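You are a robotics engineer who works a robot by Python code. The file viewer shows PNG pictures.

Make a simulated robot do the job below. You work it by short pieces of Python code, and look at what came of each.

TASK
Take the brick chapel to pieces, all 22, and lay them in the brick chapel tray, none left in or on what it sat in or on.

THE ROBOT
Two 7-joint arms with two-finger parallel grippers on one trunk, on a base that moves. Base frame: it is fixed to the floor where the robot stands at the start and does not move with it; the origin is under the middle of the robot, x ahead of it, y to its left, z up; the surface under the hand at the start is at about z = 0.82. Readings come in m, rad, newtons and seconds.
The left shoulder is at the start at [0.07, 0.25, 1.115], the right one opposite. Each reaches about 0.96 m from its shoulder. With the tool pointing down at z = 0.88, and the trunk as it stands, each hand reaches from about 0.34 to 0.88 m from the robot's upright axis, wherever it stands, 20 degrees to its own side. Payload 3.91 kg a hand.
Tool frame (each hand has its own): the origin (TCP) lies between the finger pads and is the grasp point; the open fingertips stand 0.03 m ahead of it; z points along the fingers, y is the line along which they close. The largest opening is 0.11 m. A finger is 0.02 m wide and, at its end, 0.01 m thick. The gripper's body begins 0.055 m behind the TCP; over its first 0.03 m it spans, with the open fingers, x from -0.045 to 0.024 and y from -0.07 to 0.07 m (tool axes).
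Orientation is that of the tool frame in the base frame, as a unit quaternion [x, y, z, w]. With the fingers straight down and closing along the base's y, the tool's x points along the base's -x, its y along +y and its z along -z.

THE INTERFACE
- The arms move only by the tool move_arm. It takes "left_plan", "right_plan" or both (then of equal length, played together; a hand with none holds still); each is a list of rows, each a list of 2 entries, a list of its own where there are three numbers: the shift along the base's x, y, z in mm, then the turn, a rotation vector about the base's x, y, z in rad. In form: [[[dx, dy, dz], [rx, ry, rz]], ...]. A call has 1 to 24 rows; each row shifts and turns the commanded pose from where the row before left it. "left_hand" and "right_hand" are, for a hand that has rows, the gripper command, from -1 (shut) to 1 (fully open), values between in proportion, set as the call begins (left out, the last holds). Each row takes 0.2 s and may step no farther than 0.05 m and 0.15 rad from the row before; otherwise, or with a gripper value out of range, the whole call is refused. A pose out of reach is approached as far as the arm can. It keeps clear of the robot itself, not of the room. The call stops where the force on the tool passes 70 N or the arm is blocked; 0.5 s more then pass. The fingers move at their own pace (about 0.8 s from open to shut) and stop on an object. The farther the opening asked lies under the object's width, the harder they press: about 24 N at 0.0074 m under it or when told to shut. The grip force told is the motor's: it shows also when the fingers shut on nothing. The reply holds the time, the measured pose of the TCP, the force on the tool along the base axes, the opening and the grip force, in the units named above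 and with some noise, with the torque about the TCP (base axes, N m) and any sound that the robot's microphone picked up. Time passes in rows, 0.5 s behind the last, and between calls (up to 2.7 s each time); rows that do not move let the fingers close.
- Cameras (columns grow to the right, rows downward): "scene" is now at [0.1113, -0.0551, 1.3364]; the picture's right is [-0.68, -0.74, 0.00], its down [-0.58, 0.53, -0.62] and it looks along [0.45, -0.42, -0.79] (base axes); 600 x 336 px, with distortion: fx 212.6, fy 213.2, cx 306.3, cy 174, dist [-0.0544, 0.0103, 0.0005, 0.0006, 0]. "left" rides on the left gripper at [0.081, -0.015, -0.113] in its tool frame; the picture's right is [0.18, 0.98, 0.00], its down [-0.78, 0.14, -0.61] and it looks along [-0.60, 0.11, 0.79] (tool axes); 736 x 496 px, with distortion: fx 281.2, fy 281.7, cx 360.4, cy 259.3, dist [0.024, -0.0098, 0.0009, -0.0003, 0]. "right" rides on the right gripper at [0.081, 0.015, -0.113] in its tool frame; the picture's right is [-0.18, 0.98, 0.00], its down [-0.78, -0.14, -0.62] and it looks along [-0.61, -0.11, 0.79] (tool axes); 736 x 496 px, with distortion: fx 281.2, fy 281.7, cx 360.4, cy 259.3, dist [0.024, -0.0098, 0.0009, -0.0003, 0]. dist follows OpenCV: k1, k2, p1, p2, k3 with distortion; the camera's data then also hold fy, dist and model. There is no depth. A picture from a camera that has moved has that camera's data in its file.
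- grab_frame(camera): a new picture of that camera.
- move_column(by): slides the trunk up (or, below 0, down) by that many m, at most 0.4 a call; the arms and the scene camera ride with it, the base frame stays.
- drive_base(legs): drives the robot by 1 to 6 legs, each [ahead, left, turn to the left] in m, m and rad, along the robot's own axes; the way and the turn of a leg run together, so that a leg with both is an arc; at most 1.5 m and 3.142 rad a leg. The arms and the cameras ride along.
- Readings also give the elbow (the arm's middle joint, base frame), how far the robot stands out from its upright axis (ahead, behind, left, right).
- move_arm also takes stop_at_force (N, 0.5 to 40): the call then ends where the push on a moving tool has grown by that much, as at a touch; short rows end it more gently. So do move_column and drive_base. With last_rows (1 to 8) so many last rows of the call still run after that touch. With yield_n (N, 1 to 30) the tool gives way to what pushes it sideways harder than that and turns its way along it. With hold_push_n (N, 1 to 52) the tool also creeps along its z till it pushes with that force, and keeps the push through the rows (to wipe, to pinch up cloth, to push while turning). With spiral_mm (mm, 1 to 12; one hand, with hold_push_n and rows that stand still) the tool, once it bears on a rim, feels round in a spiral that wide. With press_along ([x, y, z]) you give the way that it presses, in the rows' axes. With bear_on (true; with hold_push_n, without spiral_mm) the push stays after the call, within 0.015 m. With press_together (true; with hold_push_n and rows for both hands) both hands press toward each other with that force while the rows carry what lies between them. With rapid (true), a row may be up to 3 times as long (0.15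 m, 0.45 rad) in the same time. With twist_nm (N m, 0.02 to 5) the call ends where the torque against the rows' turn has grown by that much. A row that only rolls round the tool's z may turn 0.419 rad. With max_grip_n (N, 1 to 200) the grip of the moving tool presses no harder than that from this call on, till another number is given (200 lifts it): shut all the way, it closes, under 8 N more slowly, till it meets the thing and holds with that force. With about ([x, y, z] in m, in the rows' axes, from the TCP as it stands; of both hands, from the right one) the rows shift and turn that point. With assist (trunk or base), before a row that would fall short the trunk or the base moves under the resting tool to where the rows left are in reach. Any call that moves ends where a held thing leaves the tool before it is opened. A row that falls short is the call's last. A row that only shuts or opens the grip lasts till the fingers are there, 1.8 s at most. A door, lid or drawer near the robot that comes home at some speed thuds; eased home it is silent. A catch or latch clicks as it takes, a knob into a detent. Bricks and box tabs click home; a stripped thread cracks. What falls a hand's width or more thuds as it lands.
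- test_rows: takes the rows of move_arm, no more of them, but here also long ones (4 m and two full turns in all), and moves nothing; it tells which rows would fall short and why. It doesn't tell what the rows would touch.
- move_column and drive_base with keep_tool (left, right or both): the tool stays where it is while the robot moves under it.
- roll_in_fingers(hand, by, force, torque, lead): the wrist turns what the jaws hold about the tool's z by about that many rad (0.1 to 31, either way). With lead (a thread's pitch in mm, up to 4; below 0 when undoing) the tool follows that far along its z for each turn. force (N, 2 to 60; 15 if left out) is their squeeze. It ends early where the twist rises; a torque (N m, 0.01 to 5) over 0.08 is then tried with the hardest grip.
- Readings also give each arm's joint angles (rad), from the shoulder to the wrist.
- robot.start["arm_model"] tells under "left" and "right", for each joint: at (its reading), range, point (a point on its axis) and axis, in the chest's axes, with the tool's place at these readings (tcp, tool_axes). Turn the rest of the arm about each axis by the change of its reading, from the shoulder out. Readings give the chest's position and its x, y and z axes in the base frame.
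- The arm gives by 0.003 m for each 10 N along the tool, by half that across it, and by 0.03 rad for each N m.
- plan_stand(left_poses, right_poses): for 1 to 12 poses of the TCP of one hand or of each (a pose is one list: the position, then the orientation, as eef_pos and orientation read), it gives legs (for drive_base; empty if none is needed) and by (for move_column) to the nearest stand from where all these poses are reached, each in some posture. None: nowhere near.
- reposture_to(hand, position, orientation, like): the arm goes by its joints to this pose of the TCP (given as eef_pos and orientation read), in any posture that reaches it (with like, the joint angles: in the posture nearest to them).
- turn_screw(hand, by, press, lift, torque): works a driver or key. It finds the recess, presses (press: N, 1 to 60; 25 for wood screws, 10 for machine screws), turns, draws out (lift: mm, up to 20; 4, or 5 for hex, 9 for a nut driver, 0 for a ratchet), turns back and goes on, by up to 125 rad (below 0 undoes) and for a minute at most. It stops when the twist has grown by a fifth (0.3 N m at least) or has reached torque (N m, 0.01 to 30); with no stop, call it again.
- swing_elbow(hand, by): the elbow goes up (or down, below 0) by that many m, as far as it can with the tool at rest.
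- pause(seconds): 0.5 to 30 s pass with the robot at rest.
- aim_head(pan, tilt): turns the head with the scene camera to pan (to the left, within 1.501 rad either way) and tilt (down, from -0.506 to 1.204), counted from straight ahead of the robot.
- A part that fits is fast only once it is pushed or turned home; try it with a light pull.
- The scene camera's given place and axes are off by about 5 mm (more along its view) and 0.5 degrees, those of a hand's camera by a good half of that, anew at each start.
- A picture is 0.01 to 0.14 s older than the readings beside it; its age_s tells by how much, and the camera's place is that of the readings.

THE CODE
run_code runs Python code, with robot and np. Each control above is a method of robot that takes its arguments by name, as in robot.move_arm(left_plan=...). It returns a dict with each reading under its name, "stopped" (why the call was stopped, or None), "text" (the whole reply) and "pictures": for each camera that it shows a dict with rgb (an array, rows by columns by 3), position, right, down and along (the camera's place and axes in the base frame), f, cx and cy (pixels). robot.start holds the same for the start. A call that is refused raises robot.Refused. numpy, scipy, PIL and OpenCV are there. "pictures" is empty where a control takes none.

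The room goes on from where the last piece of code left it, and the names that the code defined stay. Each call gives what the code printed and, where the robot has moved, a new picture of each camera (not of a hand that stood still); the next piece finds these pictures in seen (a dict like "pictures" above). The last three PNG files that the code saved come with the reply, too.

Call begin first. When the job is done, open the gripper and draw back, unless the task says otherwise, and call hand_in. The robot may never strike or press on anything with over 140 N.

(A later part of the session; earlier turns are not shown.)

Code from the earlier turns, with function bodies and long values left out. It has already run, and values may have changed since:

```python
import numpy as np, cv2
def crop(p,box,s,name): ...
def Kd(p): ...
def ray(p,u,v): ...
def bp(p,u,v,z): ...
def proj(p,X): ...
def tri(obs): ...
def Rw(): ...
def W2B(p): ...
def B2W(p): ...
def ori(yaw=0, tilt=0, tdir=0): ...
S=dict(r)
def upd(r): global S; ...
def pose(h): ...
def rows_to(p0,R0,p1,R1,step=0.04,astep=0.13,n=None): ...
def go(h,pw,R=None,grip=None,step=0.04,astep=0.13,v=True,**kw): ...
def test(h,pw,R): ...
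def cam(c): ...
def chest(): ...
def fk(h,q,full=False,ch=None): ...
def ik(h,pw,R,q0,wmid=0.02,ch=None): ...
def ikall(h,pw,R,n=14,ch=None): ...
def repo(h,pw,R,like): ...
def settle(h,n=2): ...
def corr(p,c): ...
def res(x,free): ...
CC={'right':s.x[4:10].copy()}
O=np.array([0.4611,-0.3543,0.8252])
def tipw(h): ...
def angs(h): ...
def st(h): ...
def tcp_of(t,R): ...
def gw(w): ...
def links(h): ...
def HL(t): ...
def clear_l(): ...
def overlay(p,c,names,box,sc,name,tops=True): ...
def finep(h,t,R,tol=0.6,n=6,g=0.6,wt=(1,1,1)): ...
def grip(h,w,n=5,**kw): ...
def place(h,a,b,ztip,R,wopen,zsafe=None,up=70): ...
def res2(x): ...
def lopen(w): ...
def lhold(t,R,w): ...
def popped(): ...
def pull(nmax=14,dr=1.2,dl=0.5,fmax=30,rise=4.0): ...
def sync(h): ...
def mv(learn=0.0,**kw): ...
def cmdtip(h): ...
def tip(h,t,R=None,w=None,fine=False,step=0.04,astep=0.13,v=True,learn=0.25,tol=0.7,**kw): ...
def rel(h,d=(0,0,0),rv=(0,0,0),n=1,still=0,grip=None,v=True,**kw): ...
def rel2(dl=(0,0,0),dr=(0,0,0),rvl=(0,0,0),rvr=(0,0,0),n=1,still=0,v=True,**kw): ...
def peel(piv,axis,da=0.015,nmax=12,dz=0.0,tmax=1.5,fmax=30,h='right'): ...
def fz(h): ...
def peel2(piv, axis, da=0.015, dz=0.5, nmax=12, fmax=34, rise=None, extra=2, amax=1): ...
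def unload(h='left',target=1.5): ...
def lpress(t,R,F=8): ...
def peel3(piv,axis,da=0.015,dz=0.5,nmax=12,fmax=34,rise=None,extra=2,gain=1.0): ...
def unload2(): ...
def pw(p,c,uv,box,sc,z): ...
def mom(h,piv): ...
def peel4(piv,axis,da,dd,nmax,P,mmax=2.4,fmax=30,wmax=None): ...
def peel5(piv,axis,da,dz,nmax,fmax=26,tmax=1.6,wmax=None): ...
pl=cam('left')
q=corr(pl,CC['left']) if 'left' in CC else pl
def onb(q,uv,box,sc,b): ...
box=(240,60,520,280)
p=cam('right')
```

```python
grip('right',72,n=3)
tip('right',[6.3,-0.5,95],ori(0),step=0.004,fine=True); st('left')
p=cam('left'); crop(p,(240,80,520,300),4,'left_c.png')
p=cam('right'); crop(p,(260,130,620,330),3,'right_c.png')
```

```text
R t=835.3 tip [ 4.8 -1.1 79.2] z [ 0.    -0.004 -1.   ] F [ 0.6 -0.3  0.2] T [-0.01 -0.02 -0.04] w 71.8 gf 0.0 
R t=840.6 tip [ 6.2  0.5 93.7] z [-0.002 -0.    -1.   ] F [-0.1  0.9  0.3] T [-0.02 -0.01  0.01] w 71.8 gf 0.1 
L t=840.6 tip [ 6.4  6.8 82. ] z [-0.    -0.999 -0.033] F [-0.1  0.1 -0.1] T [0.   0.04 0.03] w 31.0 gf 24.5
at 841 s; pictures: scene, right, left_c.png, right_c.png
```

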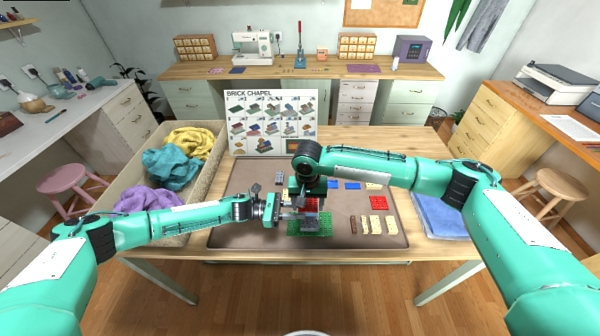

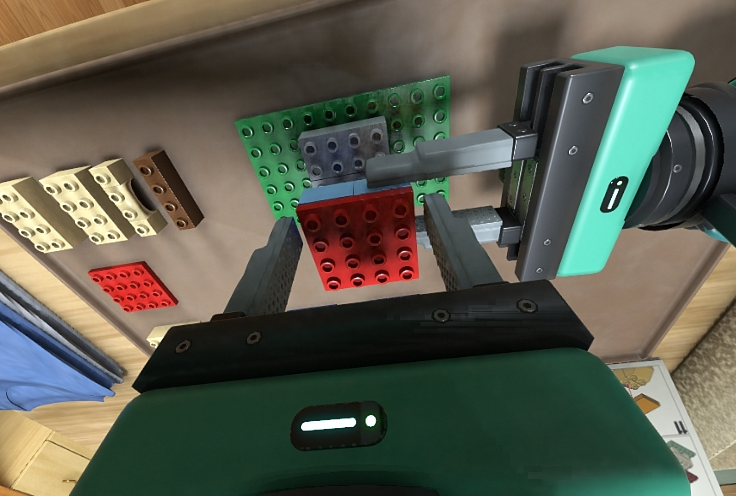

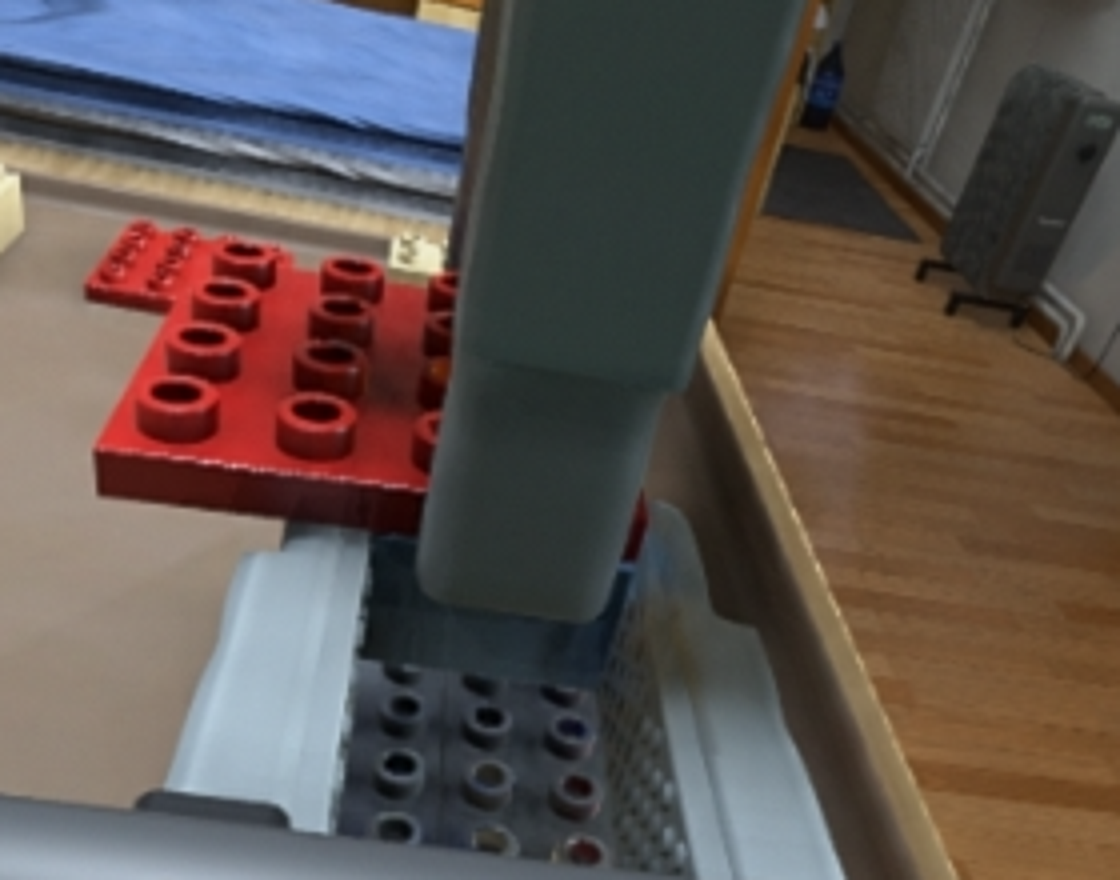

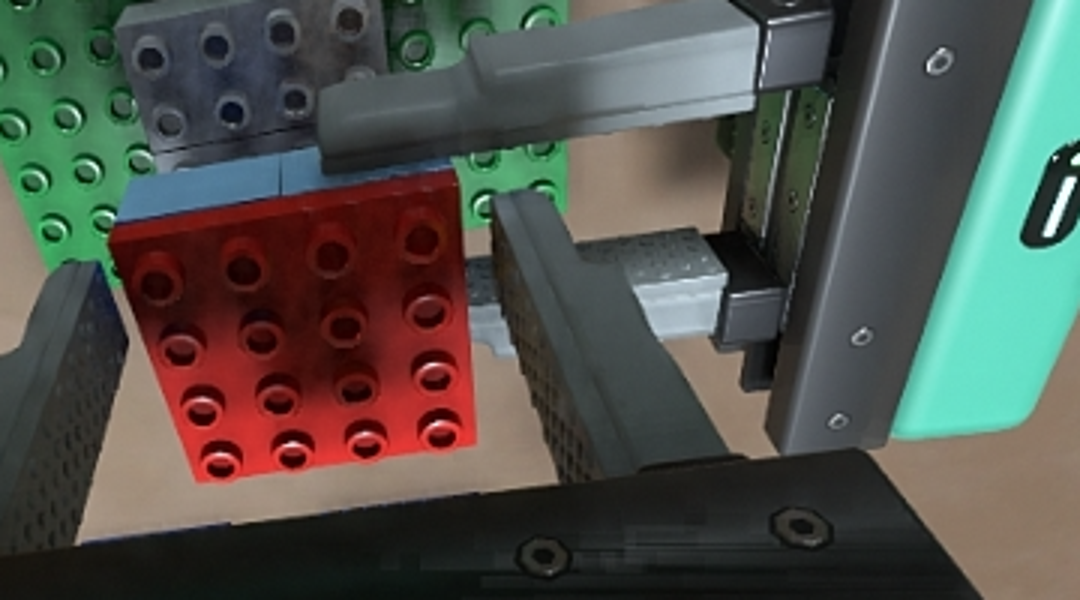

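```python
pl=cam('left'); q=corr(pl,CC['left']); box=(240,80,520,300)
for n,uv,b in [('plate top far',(95,450),31.3),('plate bot far',(98,494),31.3),('plate bot mid',(420,532),31.3),('plate bot near',(638,560),31.3),('lb bot far',(362,659),31.3),('lb bot near',(603,686),31.3),('finger tip far',(435,600),42.5),('finger tip near',(592,622),42.5)]:
    print(n,onb(q,uv,box,4,b))
pr=cam('right'); q=corr(pr,CC['right']); box=(260,130,620,330)
for n,uv,b in [('plate top L',(458,184),31.3),('plate top R',(110,240),-32.3),('plate bot L',(455,169),31.3),('plate bot R',(114,226),-32.3),('finger tip L',(495,197),36.4),('finger tip R',(101,262),-35.4)]:
    print(n,onb(q,uv,box,3,b))
for n,uv in [('a',(458,184)),('b',(110,240)),('c',(198,483)),('d',(476,444))]:
    print(n,[pw(pr,'right',uv,box,3,z) for z in (99,101,103)])
```

```text
plate top far [ 53.3  31.3 101.8]
plate bot far [53.2 31.3 96.3]
plate bot mid [16.3 31.3 98.1]
plate bot near [-9.8 31.3 99. ]
lb bot far [20.9 31.3 78.4]
lb bot near [-10.4  31.3  79.8]
finger tip far [13.8 42.5 96.5]
finger tip near [-4.  42.5 96.8]
plate top L [-1.  31.3 87. ]
plate top R [ -9.7 -32.3 104.3]
plate bot L [-2.6 31.3 83.7]
plate bot R [-10.  -32.3  99.5]
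finger tip L [-2.7 36.4 98. ]
finger tip R [ -5.6 -35.4 104. ]
a [array([-6.9, 29.9, 99. ]), array([ -7.9,  29.6, 101. ]), array([ -8.9,  29.4, 103. ])]
b [array([ -7.1, -34.1,  99. ]), array([ -8.1, -33.4, 101. ]), array([ -9.1, -32.7, 103. ])]
c [array([ 56.7, -33.8,  99. ]), array([ 54.8, -33.1, 101. ]), array([ 52.9, -32.5, 103. ])]
d [array([56., 30., 99.]), array([ 54.1,  29.8, 101. ]), array([ 52.2,  29.6, 103. ])]
at 841 s; pictures: none, as the robot has not moved
```

```python
rel('right',(0,-1,1.5),still=2)
if tipw('right')[2]<94.8: rel('right',(0,0,0.8),still=2)
grip('right',0,n=6); st('left')
```

```text
R t=841.3 tip [ 6.8 -1.9 97. ] z [-0.002 -0.    -1.   ] F [-0.4  0.5  0.6] T [0.03 0.04 0.03] w 71.8 gf 0.1 
R t=842.9 tip [ 6.9 -1.8 97. ] z [-0.002  0.004 -1.   ] F [0.2 0.7 0.1] T [ 0.06 -0.02  0.02] w 62.9 gf 24.2 
L t=842.9 tip [ 6.4  6.4 82.1] z [-0.    -0.999 -0.033] F [ 0.5 -0.6  1.4] T [ 0.03  0.04 -0.03] w 31.0 gf 23.9
at 843 s; pictures: scene, right
```

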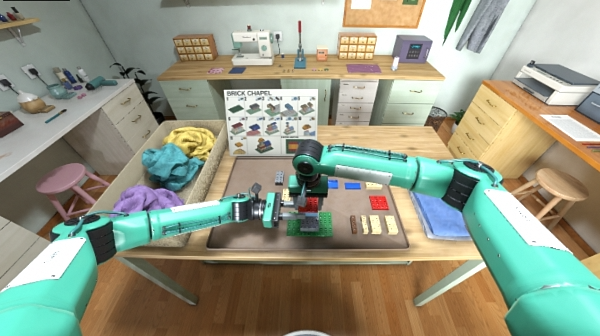

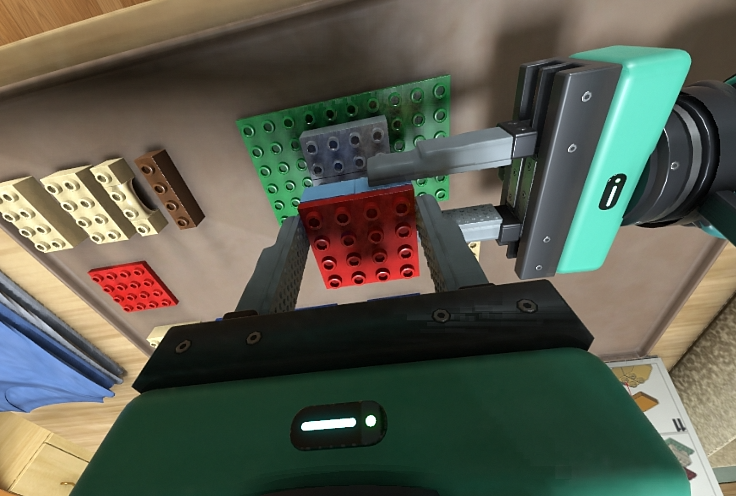

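```python
def pullup(nmax=14,dz=1.0,fmax=20,rise=7,wmin=62.0,rv=(0,0,0)):
    z0=tipw('right')[2]-tipw('left')[2]
    for i in range(nmax):
        rel('right',(0,0,dz),rv,still=1,v=False); st('right')
        gap=tipw('right')[2]-tipw('left')[2]-z0
        print('      gap %.1f'%gap,'left tip',np.round(tipw('left'),1),'F',np.round(Rw().inv().apply(S['left_contact_force']),1),'w %.1f'%(S['left_grip_width']*1000))
        if -fz('right')>fmax or gap>rise or S['right_grip_width']*1000<wmin or S['stopped']: break
pullup()
p=cam('left'); crop(p,(240,80,520,300),4,'left_c.png')
```

```text
R t=843.9 tip [ 7.  -1.9 97.4] z [-0.002  0.002 -1.   ] F [-0.2  2.1 -0.7] T [ 0.01 -0.05 -0.02] w 62.9 gf 23.9 
      gap -0.0 left tip [ 6.4  6.3 82.5] F [-0.8 -1.6  3.1] w 31.0
R t=844.4 tip [ 6.  -2.7 98.4] z [-0.002  0.002 -1.   ] F [-0.2  1.3 -3.4] T [-0.02 -0.02 -0.02] w 62.9 gf 24.2 
      gap 0.8 left tip [ 5.7  5.9 82.7] F [ 0.3 -1.9  4.1] w 31.0
R t=844.9 tip [ 5.9 -2.8 98.9] z [-0.006 -0.001 -1.   ] F [ 0.5  2.2 -3.4] T [-0.06 -0.05  0.04] w 62.9 gf 24.0 
      gap 0.7 left tip [ 5.7  5.7 83.3] F [-0.6 -2.   4.7] w 31.0
R t=845.4 tip [ 7.6 -3.  99.6] z [-0.004 -0.002 -1.   ] F [ 0.7 -0.4 -6.2] T [-0.15 -0.03 -0.02] w 62.9 gf 23.8 
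      gap 0.4 left tip [ 6.4  7.6 84.4] F [-0.3  0.7  6.6] w 31.0
R t=846.1 tip [ 6.7 -1.8 99.6] z [-0.002 -0.002 -1.   ] F [ 0.1 -0.7 -8.8] T [-0.23 -0.04 -0.03] w 62.9 gf 23.9 
      gap 0.5 left tip [ 6.2  6.3 84.2] F [-0.7  1.4  8. ] w 31.0
R t=846.9 tip [  6.2  -1.9 100.2] z [-0.002 -0.002 -1.   ] F [  0.3   0.5 -10.8] T [-0.23 -0.04 -0.06] w 62.9 gf 23.8 
      gap -0.4 left tip [ 7.7  7.2 85.7] F [-0.7  0.  10.2] w 31.0
R t=847.3 tip [  6.4  -2.2 100.7] z [-0.002 -0.002 -1.   ] F [  0.4   1.1 -10.9] T [-0.23 -0.08 -0.05] w 62.9 gf 23.8 
      gap -0.3 left tip [ 7.9  7.  86.1] F [-0.7 -2.1 11.4] w 31.0
R t=847.8 tip [  5.5  -1.7 101.6] z [-0.004 -0.004 -1.   ] F [  1.4   0.5 -11.3] T [-0.26 -0.05 -0.02] w 62.9 gf 24.1 
      gap 1.3 left tip [ 6.1  7.2 85.4] F [-1.5 -0.1 11.8] w 31.0
R t=849.0 tip [  6.   -1.4 105.2] z [-0.004  0.004 -1.   ] F [0.1 0.5 0.1] T [-0.03  0.    0.02] w 62.9 gf 23.7 
      gap 10.3 left tip [ 7.  7. 80.] F [ 1.1  0.3 -0.3] w 31.0
at 849 s; pictures: scene, right, left_c.png
```

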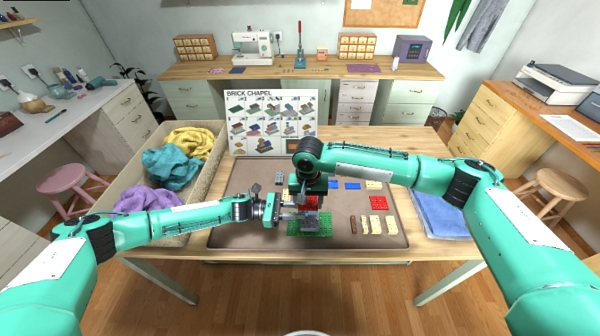

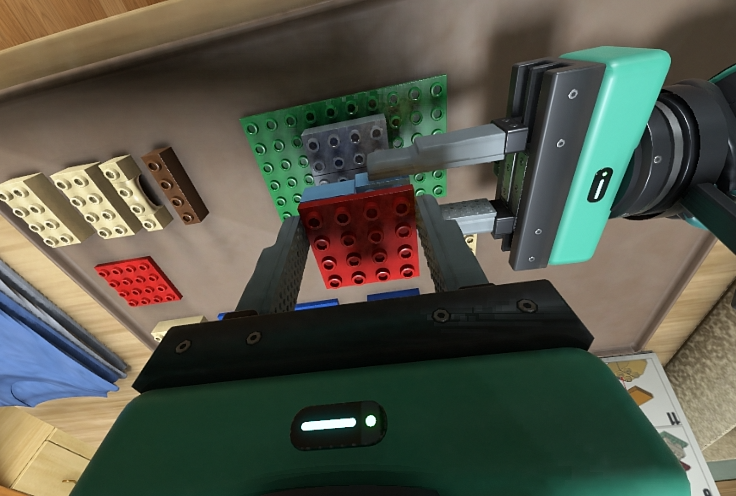

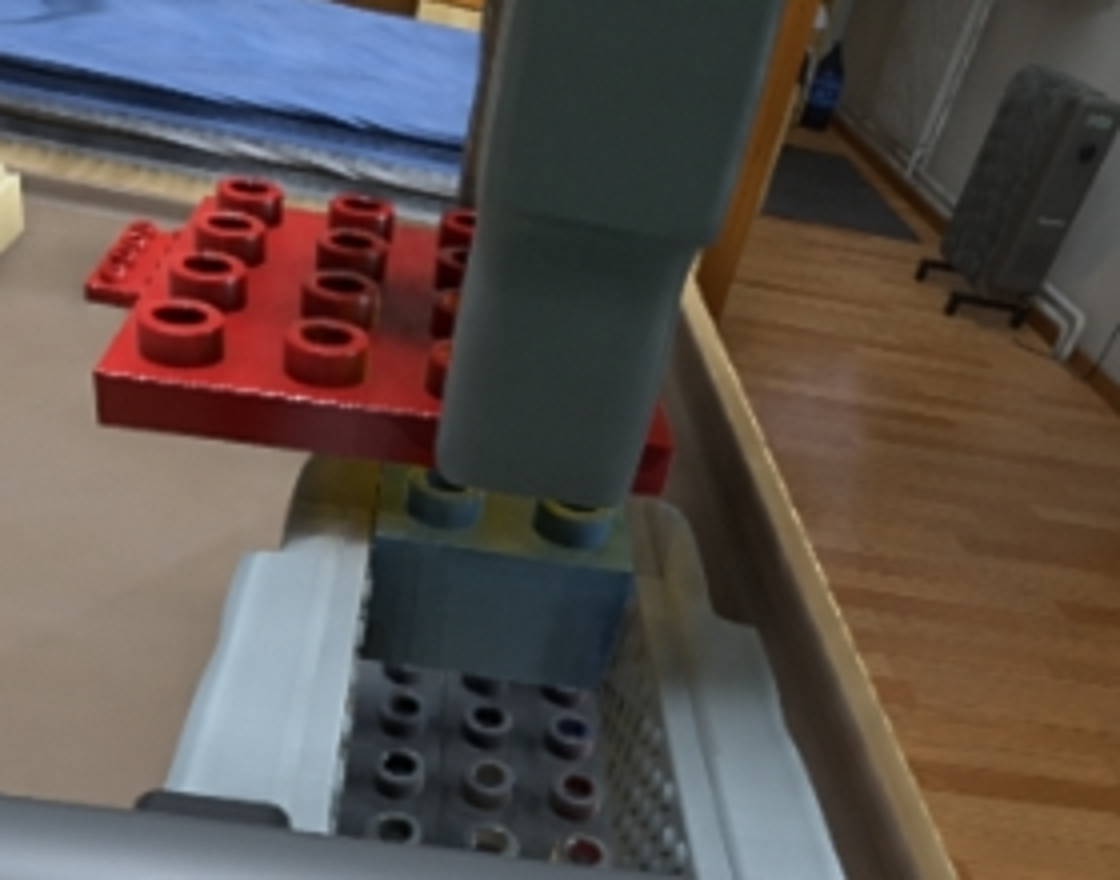

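```python
tip('left',[7,30,78],HL(88),step=0.006,v=False)
tip('left',[7,110,80],HL(85),step=0.02,v=False)
tip('left',[115,135,65],HL(62),step=0.03); clear_l()
tip('left',[115,135,20],HL(62),step=0.015); clear_l()
tip('left',[115,135,5],HL(62),step=0.002,stop_at_force=3)
p=cam('left'); crop(p,(150,30,600,360),2,'left_c.png')
```

```text
L t=853.5 tip [114.6 133.4  64.8] z [ 0.001 -0.884 -0.467] F [ 0.2  0.5 -0.4] T [ 0.01 -0.01 -0.01] w 31.0 gf 24.1 
  left elbow [-166.  496.  350.] wrist [112. 330. 171.] forearm at b=410 [-22. 410. 257.] q [1.304, 0.702, -1.864, 1.271, -0.298, 0.846, -1.843]
L t=855.2 tip [114.  136.6  18.9] z [ 0.001 -0.884 -0.467] F [-0.1 -0.4 -0.5] T [-0.   -0.03  0.03] w 31.0 gf 23.8 
  left elbow [-163.  480.  323.] wrist [112. 332. 124.] forearm at b=410 [-32. 410. 229.] q [1.227, 0.654, -1.862, 1.168, -0.265, 0.869, -1.93]
L t=857.4 tip [115.9 135.9   9.2] z [ 0.001 -0.884 -0.467] F [-0.1 -0.4  1.1] T [-0.04 -0.02 -0.01] w 31.0 gf 23.9 ["stopped in row 8 (left hand): the force on the tool changed by as much as was asked; the commanded pose now lies on the row's line, as far along as the tool got"]
at 857 s; pictures: scene, left, left_c.png
```

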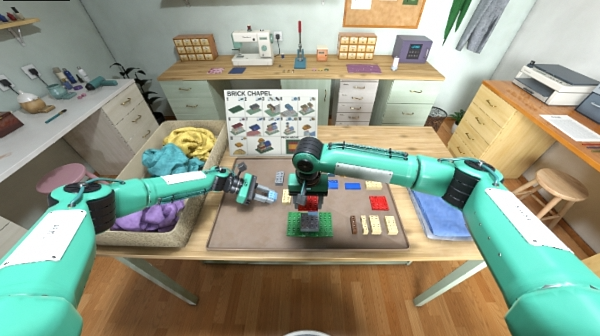

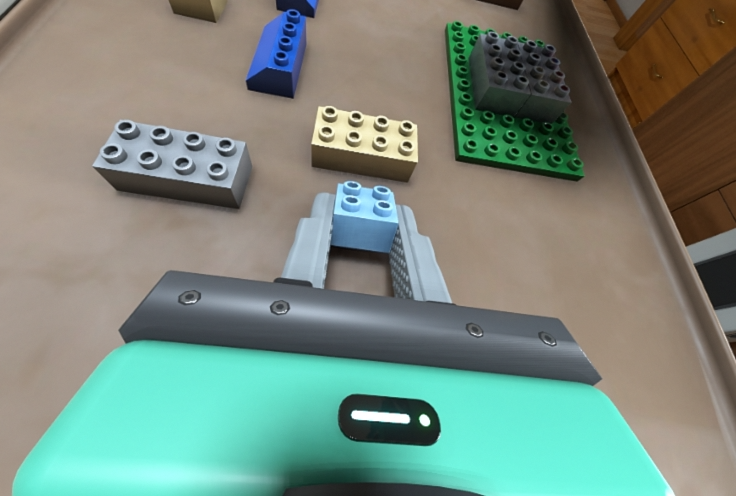

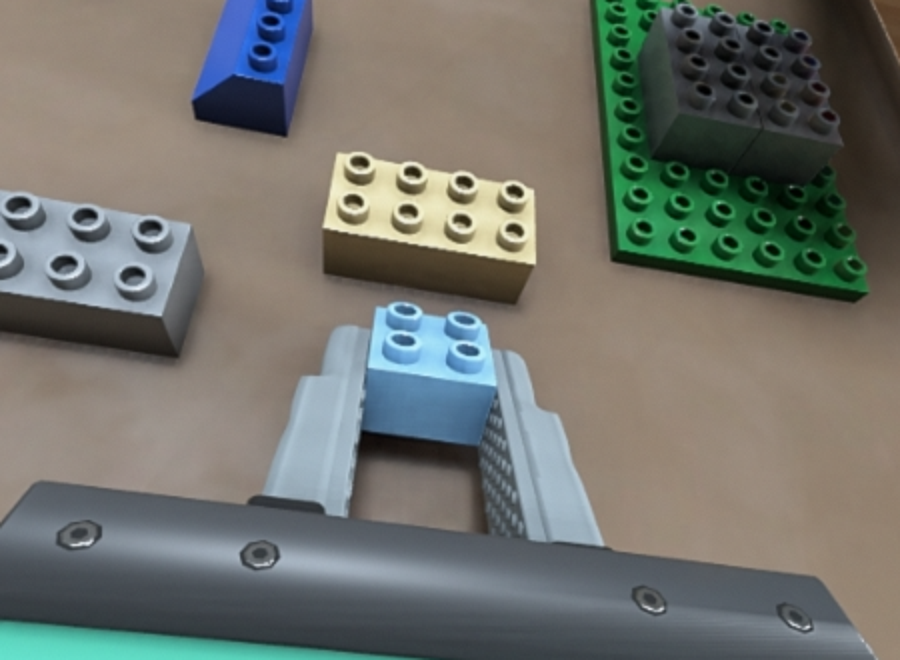

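```python
rel('left',(0,0,0.8),still=1,v=False)
grip('left',44,n=4)
t=tipw('left'); tip('left',[t[0],t[1]+4,35],HL(62),step=0.008,v=False)
tip('left',[t[0],t[1]+5,80],HL(62),step=0.02)
p=cam('left'); crop(p,(150,30,600,360),2,'left_c.png')
tip('right',[6,0,105],ori(90),astep=0.1,v=False)
tip('right',[6,0,105],ori(180),astep=0.1)
tip('left',[8,110,88],HL(88),w=48,step=0.03); clear_l()
tip('right',[6,0,97],ori(180),step=0.005,fine=True)
tr=tipw('right')
tip('left',[tr[0],52,tr[2]-15],HL(88),step=0.015,fine=True)
p=cam('left'); crop(p,(240,80,520,300),4,'left_d.png')
p=cam('right'); crop(p,(110,130,470,330),3,'right_c.png')
```

```text
L t=859.1 tip [114.1 134.8   9.2] z [-0.001 -0.885 -0.466] F [-0.7  0.1  0.4] T [ 0.    0.   -0.01] w 43.9 gf 0.0 
L t=861.3 tip [112.8 139.5  81.9] z [ 0.    -0.881 -0.474] F [ 0.4 -0.3  0.1] T [ 0.02  0.   -0.02] w 43.9 gf 0.0 
R t=869.0 tip [  5.3  -0.5 105.6] z [ 0.002  0.002 -1.   ] F [ 0.6 -0.1 -0.1] T [ 0.   -0.01  0.01] w 62.9 gf 24.2 
L t=870.9 tip [  6.5 110.9  86.3] z [-0.001 -0.999 -0.036] F [0.3 0.1 0.2] T [ 0.03 -0.    0.  ] w 48.2 gf 0.1 
  left elbow [-242.  537.  282.] wrist [  4. 332.  96.] forearm at b=410 [-89. 410. 167.] q [0.976, 0.845, -1.623, 1.501, -0.012, 0.911, -2.201]
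R t=876.0 tip [ 6.   0.1 97.5] z [ 0.002  0.    -1.   ] F [-0.1 -0.5  0.3] T [ 0.01 -0.01 -0.01] w 62.9 gf 24.5 
L t=882.0 tip [ 5.1 52.1 82.4] z [-0.002 -0.999 -0.037] F [0.9 0.2 0.4] T [0.   0.   0.01] w 48.2 gf 0.2
at 882 s; pictures: scene, right, left, left_c.png, left_d.png, right_c.png
```

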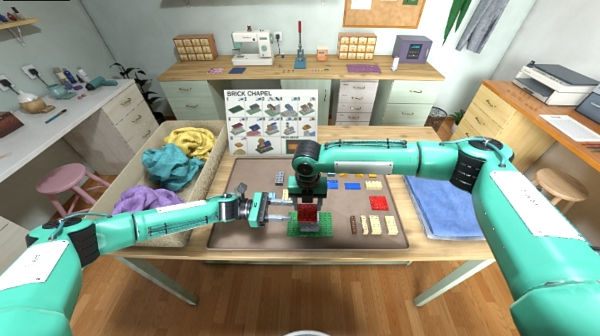

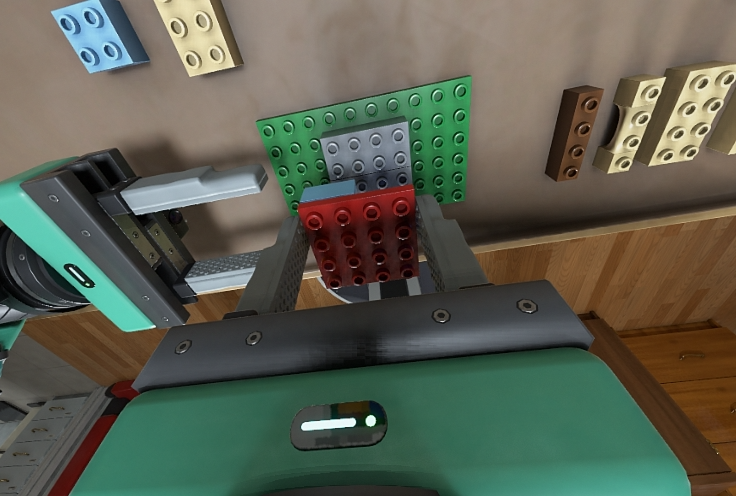

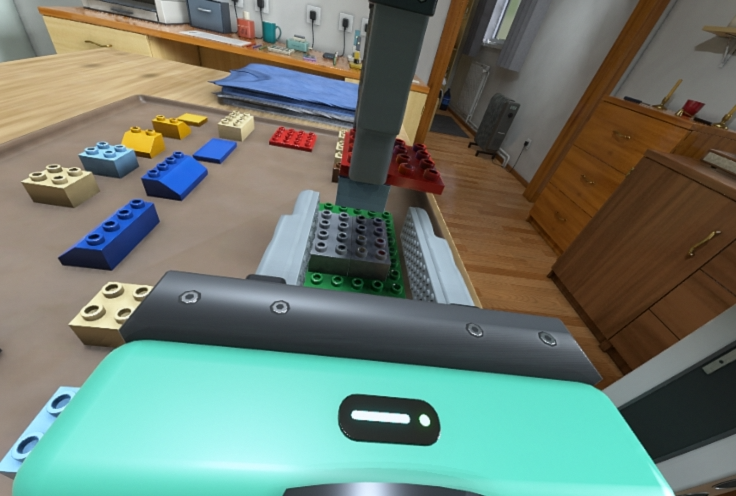

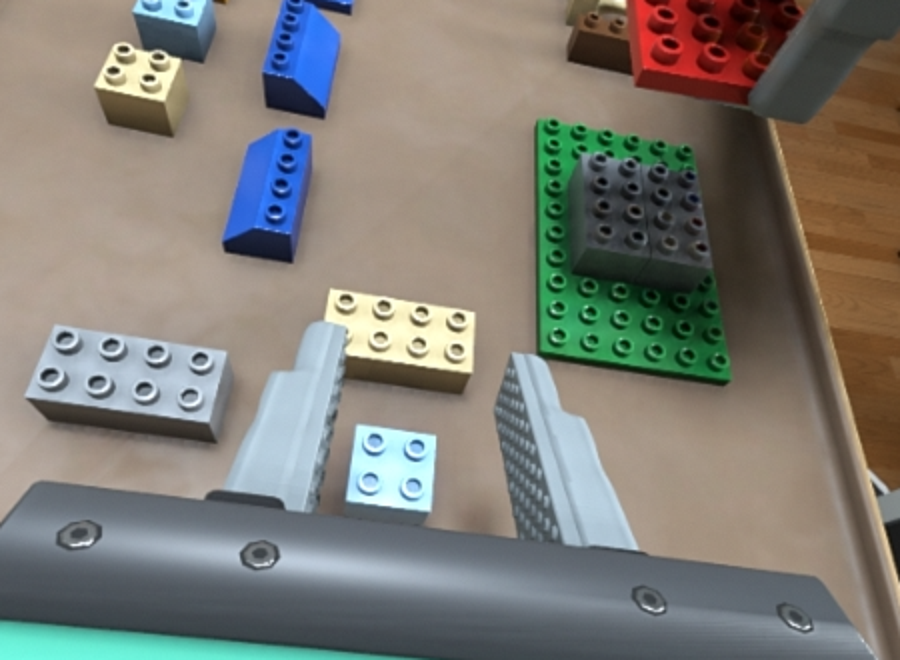

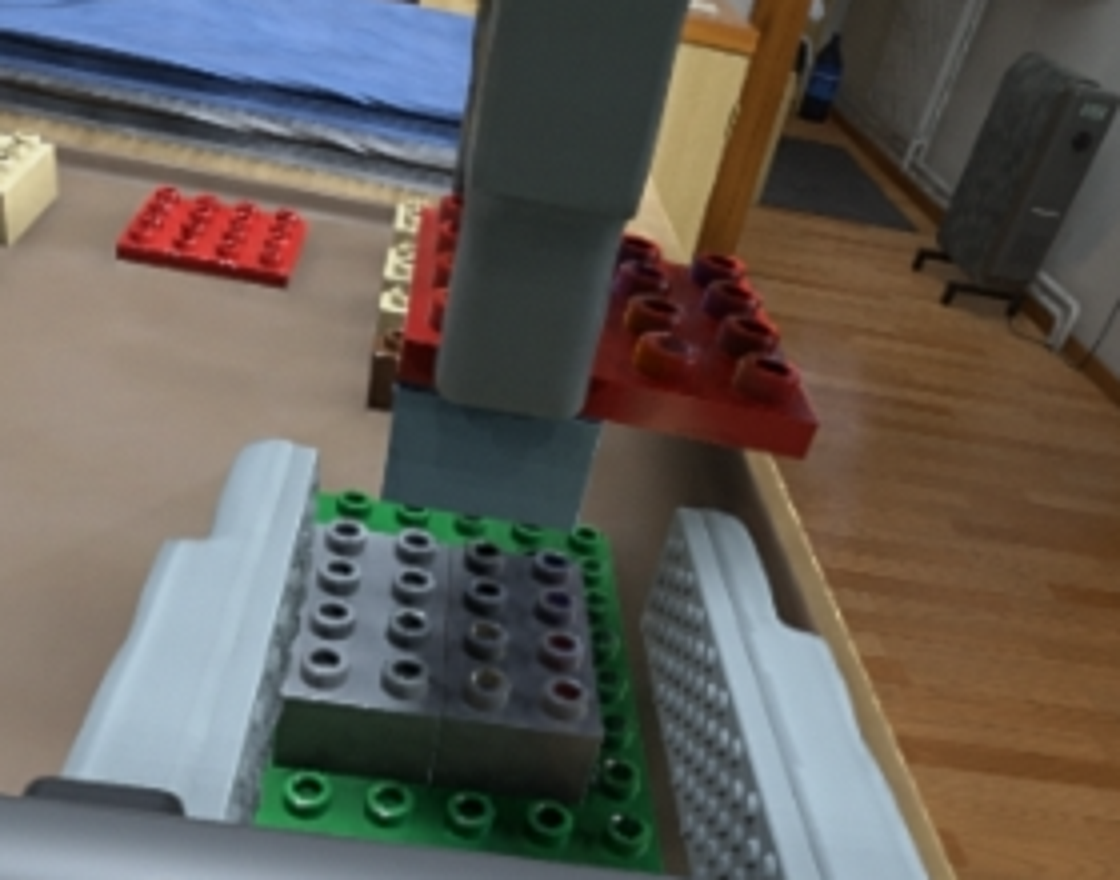

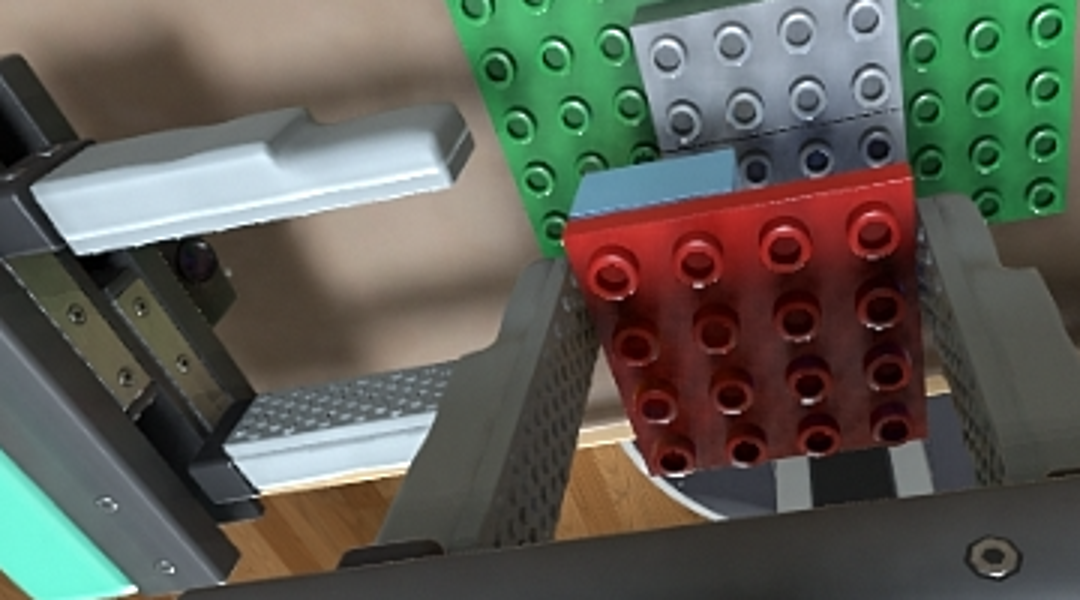

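```python
tip('left',[6,7.5,81.5],HL(88),step=0.004,stop_at_force=3)
st('right')
p=cam('left'); crop(p,(240,80,520,300),4,'left_d.png')
p=cam('right'); crop(p,(110,130,470,330),3,'right_c.png')
```

```text
L t=884.8 tip [ 6.5  6.7 82.2] z [-0.002 -0.999 -0.037] F [ 0.4 -0.   0.9] T [-0.04 -0.01 -0.02] w 48.2 gf 0.1 
R t=884.8 tip [ 6.1 -0.2 97.5] z [ 0.002  0.002 -1.   ] F [-0.3  1.  -0.6] T [-0.01  0.03  0.03] w 62.9 gf 23.7
at 885 s; pictures: scene, left, left_d.png, right_c.png
```

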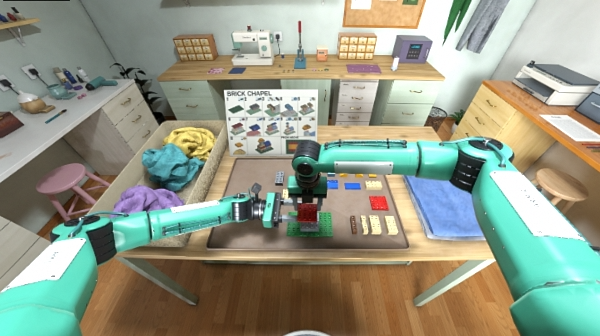

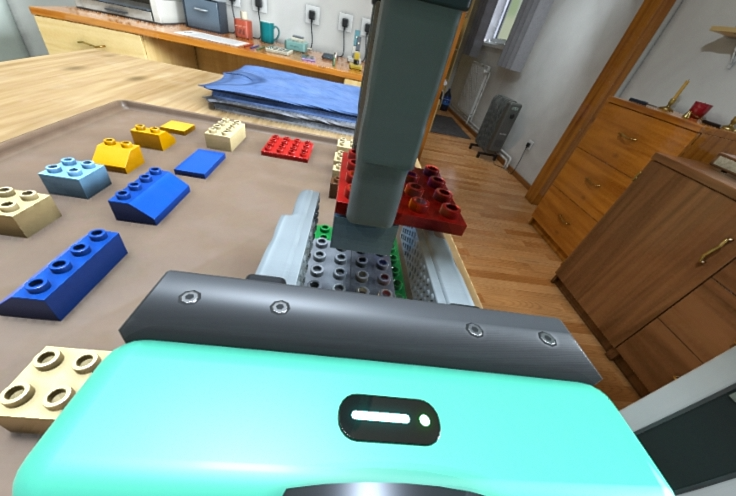

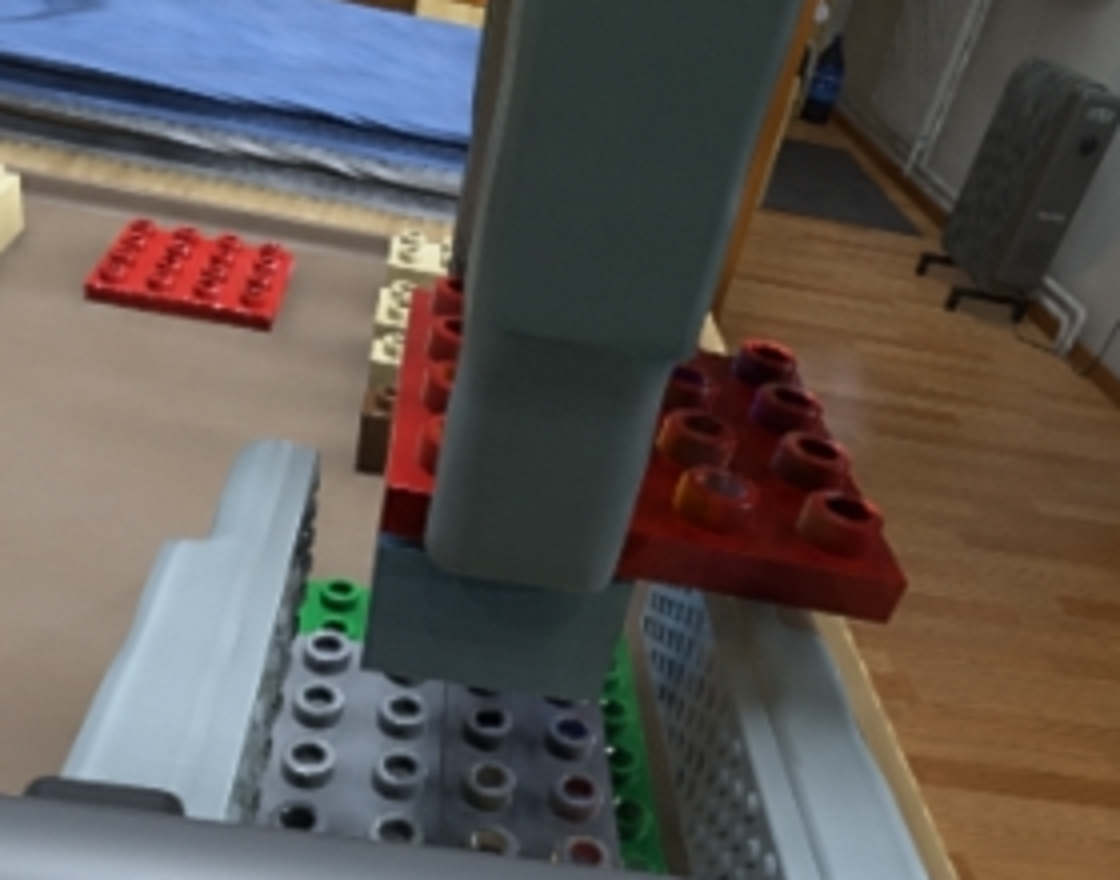

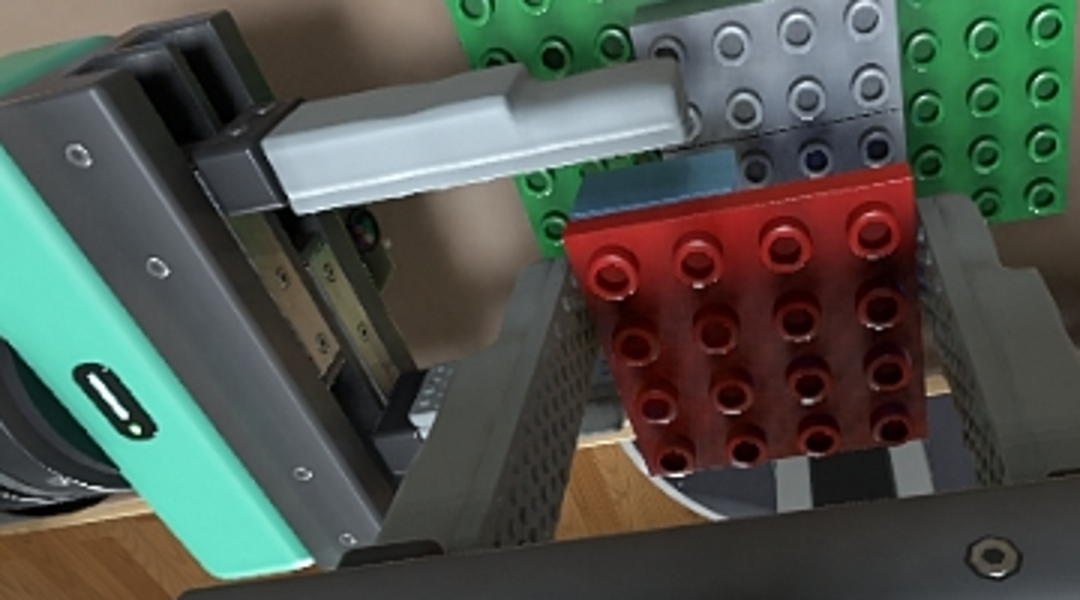

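```python
grip('left',0,n=6); st('right')
assert 30<S['left_grip_width']*1000<32.5
pullup()
p=cam('left'); crop(p,(240,80,520,300),4,'left_c.png')
```

```text
L t=886.3 tip [ 6.5  6.6 82.4] z [-0.001 -0.999 -0.034] F [-0.8  0.8 -0.2] T [-0.05  0.03  0.01] w 31.1 gf 24.3 
R t=886.3 tip [ 6.2 -0.4 97.7] z [-0.007 -0.005 -1.   ] F [ 0.5 -0.3 -0.3] T [ 0.06 -0.07  0.  ] w 62.9 gf 23.6 
R t=886.8 tip [ 6.1  0.8 96.8] z [-0.007 -0.007 -1.   ] F [ 0.5 -1.3 -1.3] T [-0.   -0.04  0.  ] w 62.9 gf 24.3 
      gap -1.1 left tip [ 5.6  7.2 82.6] F [-1.   1.2  1.1] w 31.1
R t=887.5 tip [ 5.8  1.1 97. ] z [-0.005 -0.009 -1.   ] F [-0.1 -2.1 -2.3] T [-0.09 -0.02  0.  ] w 62.9 gf 23.9 
      gap -1.1 left tip [ 5.2  7.4 82.7] F [-0.7  1.   3. ] w 31.1
R t=888.2 tip [ 5.5  1.8 98. ] z [-0.009 -0.013 -1.   ] F [ 0.4 -1.2 -5.7] T [-0.09 -0.02 -0.03] w 62.9 gf 24.0 
      gap -0.2 left tip [ 6.9  7.2 82.9] F [-1.3  2.5  5.5] w 31.1
R t=888.7 tip [ 5.6  1.4 98.1] z [-0.009 -0.013 -1.   ] F [ 0.6 -2.  -6.4] T [-0.12 -0.07 -0.01] w 62.9 gf 24.1 
      gap -0.1 left tip [ 7.2  6.8 82.9] F [-0.6  1.   5.1] w 31.1
R t=889.2 tip [ 6.3  0.1 99.2] z [-0.005 -0.013 -1.   ] F [ 0.7 -2.1 -7.1] T [-0.2  -0.01 -0.01] w 62.9 gf 23.4 
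      gap 0.5 left tip [ 7.   7.4 83.4] F [-0.6  1.6  7.3] w 31.1
R t=889.9 tip [ 6.2  0.1 99.7] z [-0.005 -0.011 -1.   ] F [ 1.  -1.3 -9.6] T [-0.16 -0.09 -0.03] w 62.9 gf 24.1 
      gap 0.4 left tip [ 6.9  7.4 84. ] F [-1.7  1.7  9. ] w 31.1
R t=890.4 tip [  6.8   0.4 100. ] z [-0.007 -0.013 -1.   ] F [ 1.7 -2.  -9.8] T [-0.21 -0.04 -0.02] w 62.9 gf 24.3 
      gap -0.8 left tip [ 6.9  6.1 85.5] F [-1.7  2.  10.4] w 31.1
R t=891.8 tip [  5.5   1.7 105.6] z [-0.006 -0.005 -1.   ] F [ 0.3  0.5 -0.1] T [-0.01 -0.02 -0.03] w 62.9 gf 24.1 
      gap 8.9 left tip [ 6.   7.3 81.3] F [0.9 0.5 0.5] w 31.1
at 892 s; pictures: scene, right, left, left_c.png
```

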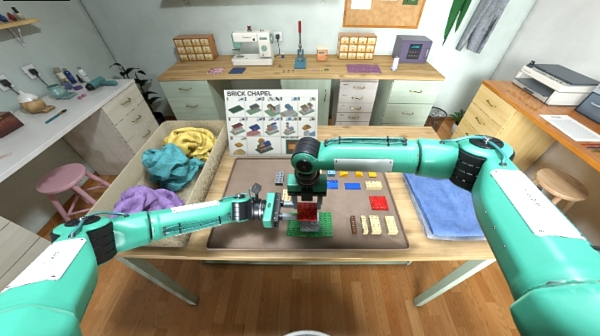

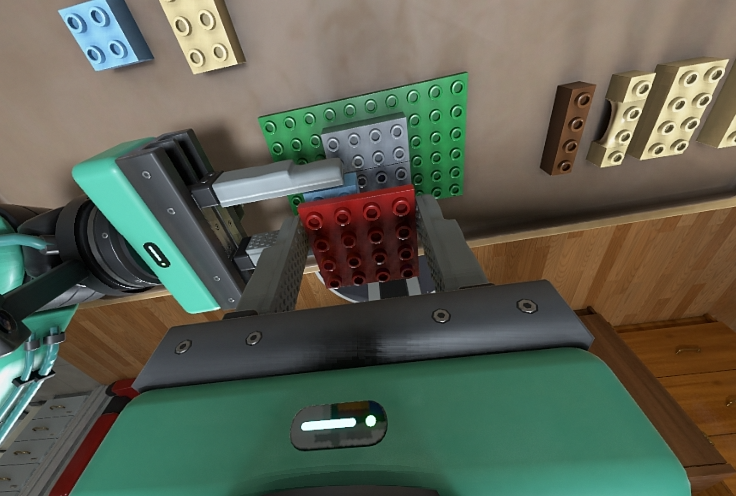

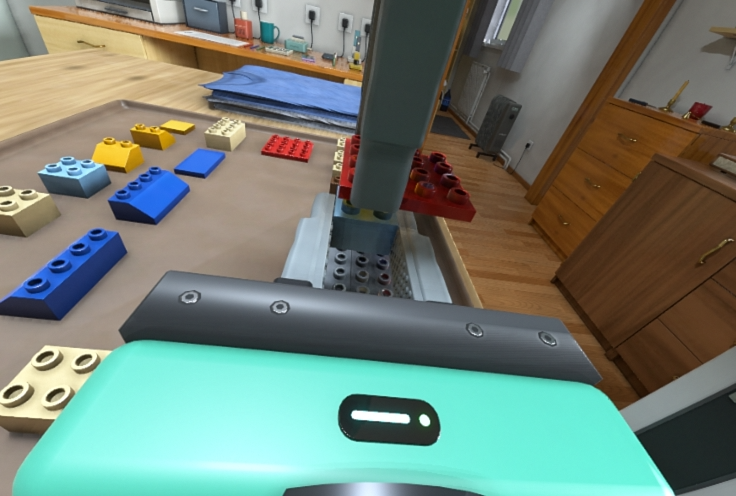

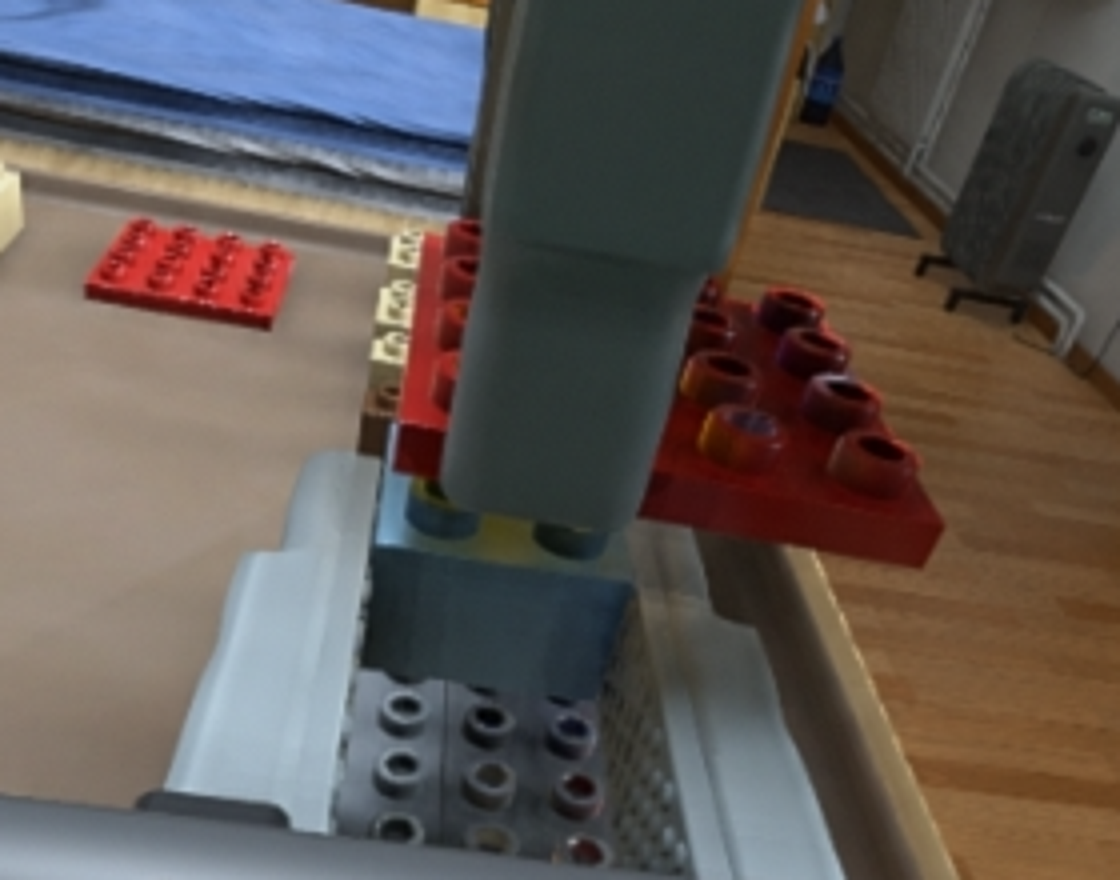

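```python
tip('right',[6,0,115],ori(180),step=0.005,v=False)
tip('left',[6,110,82],HL(85),step=0.02,v=False)
tip('right',[116,-180,80],ori(180),step=0.025)
place('right',116,-180,2.0,ori(180),72,up=90)
RL=ori(130,62,-50)
tip('left',[125,200,70],RL,step=0.03); clear_l()
tip('left',[125,200,22],RL,step=0.015); clear_l()
tip('left',[125,200,5],RL,step=0.002,stop_at_force=3)
```

```text
R t=897.3 tip [ 115.9 -178.4   79.5] z [-0.004 -0.004 -1.   ] F [-0.2  0.2  1.2] T [ 0.    0.   -0.03] w 62.9 gf 24.1 
R t=898.7 tip [ 115.2 -179.7    9.2] z [-0.004 -0.004 -1.   ] F [1.1 1.1 0. ] T [-0.    0.01  0.03] w 62.9 gf 23.8 
R t=900.2 tip [ 115.8 -180.5    4.4] z [-0.002 -0.004 -1.   ] F [0.  0.8 0.1] T [-0.01  0.04 -0.02] w 62.9 gf 23.8 ["stopped in row 5 (right hand): the force on the tool changed by as much as was asked; the commanded pose now lies on the row's line, as far along as the tool got"]
R t=901.2 tip [ 115.9 -180.3    4.4] z [-0.001  0.006 -1.   ] F [-0.7 -0.6  0.2] T [ 0.   -0.02 -0.01] w 71.9 gf 0.0 
R t=903.0 tip [ 115.9 -180.    89.5] z [ 0.002  0.004 -1.   ] F [ 0.5 -0.8  0.8] T [-0.02 -0.03  0.01] w 71.9 gf 0.2 
L t=904.9 tip [125.5 200.7  68.9] z [ 0.568 -0.675 -0.472] F [ 0.5 -0.3 -0.7] T [-0.03  0.01  0.  ] w 31.1 gf 23.7 
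  left elbow [-241.  566.  359.] wrist [ -1. 352. 175.] forearm at b=410 [-66. 410. 225.] q [1.243, 0.955, -1.84, 1.667, -0.07, 0.072, -1.815]
L t=906.1 tip [125.8 200.2  21.1] z [ 0.568 -0.675 -0.472] F [ 0.3 -0.7  0.2] T [-0.    0.01  0.01] w 31.1 gf 24.3 
  left elbow [-246.  555.  315.] wrist [ -2. 350. 126.] forearm at b=410 [-73. 410. 181.] q [1.066, 0.913, -1.705, 1.573, -0.106, 0.106, -1.874]
L t=908.4 tip [124.8 200.3   8.9] z [ 0.567 -0.676 -0.471] F [ 0.5 -0.2  1.1] T [-0.    0.01  0.01] w 31.1 gf 24.3 ["stopped in row 9 (left hand): the force on the tool changed by as much as was asked; the commanded pose now lies on the row's line, as far along as the tool got"]
at 908 s; pictures: scene, right, left
```

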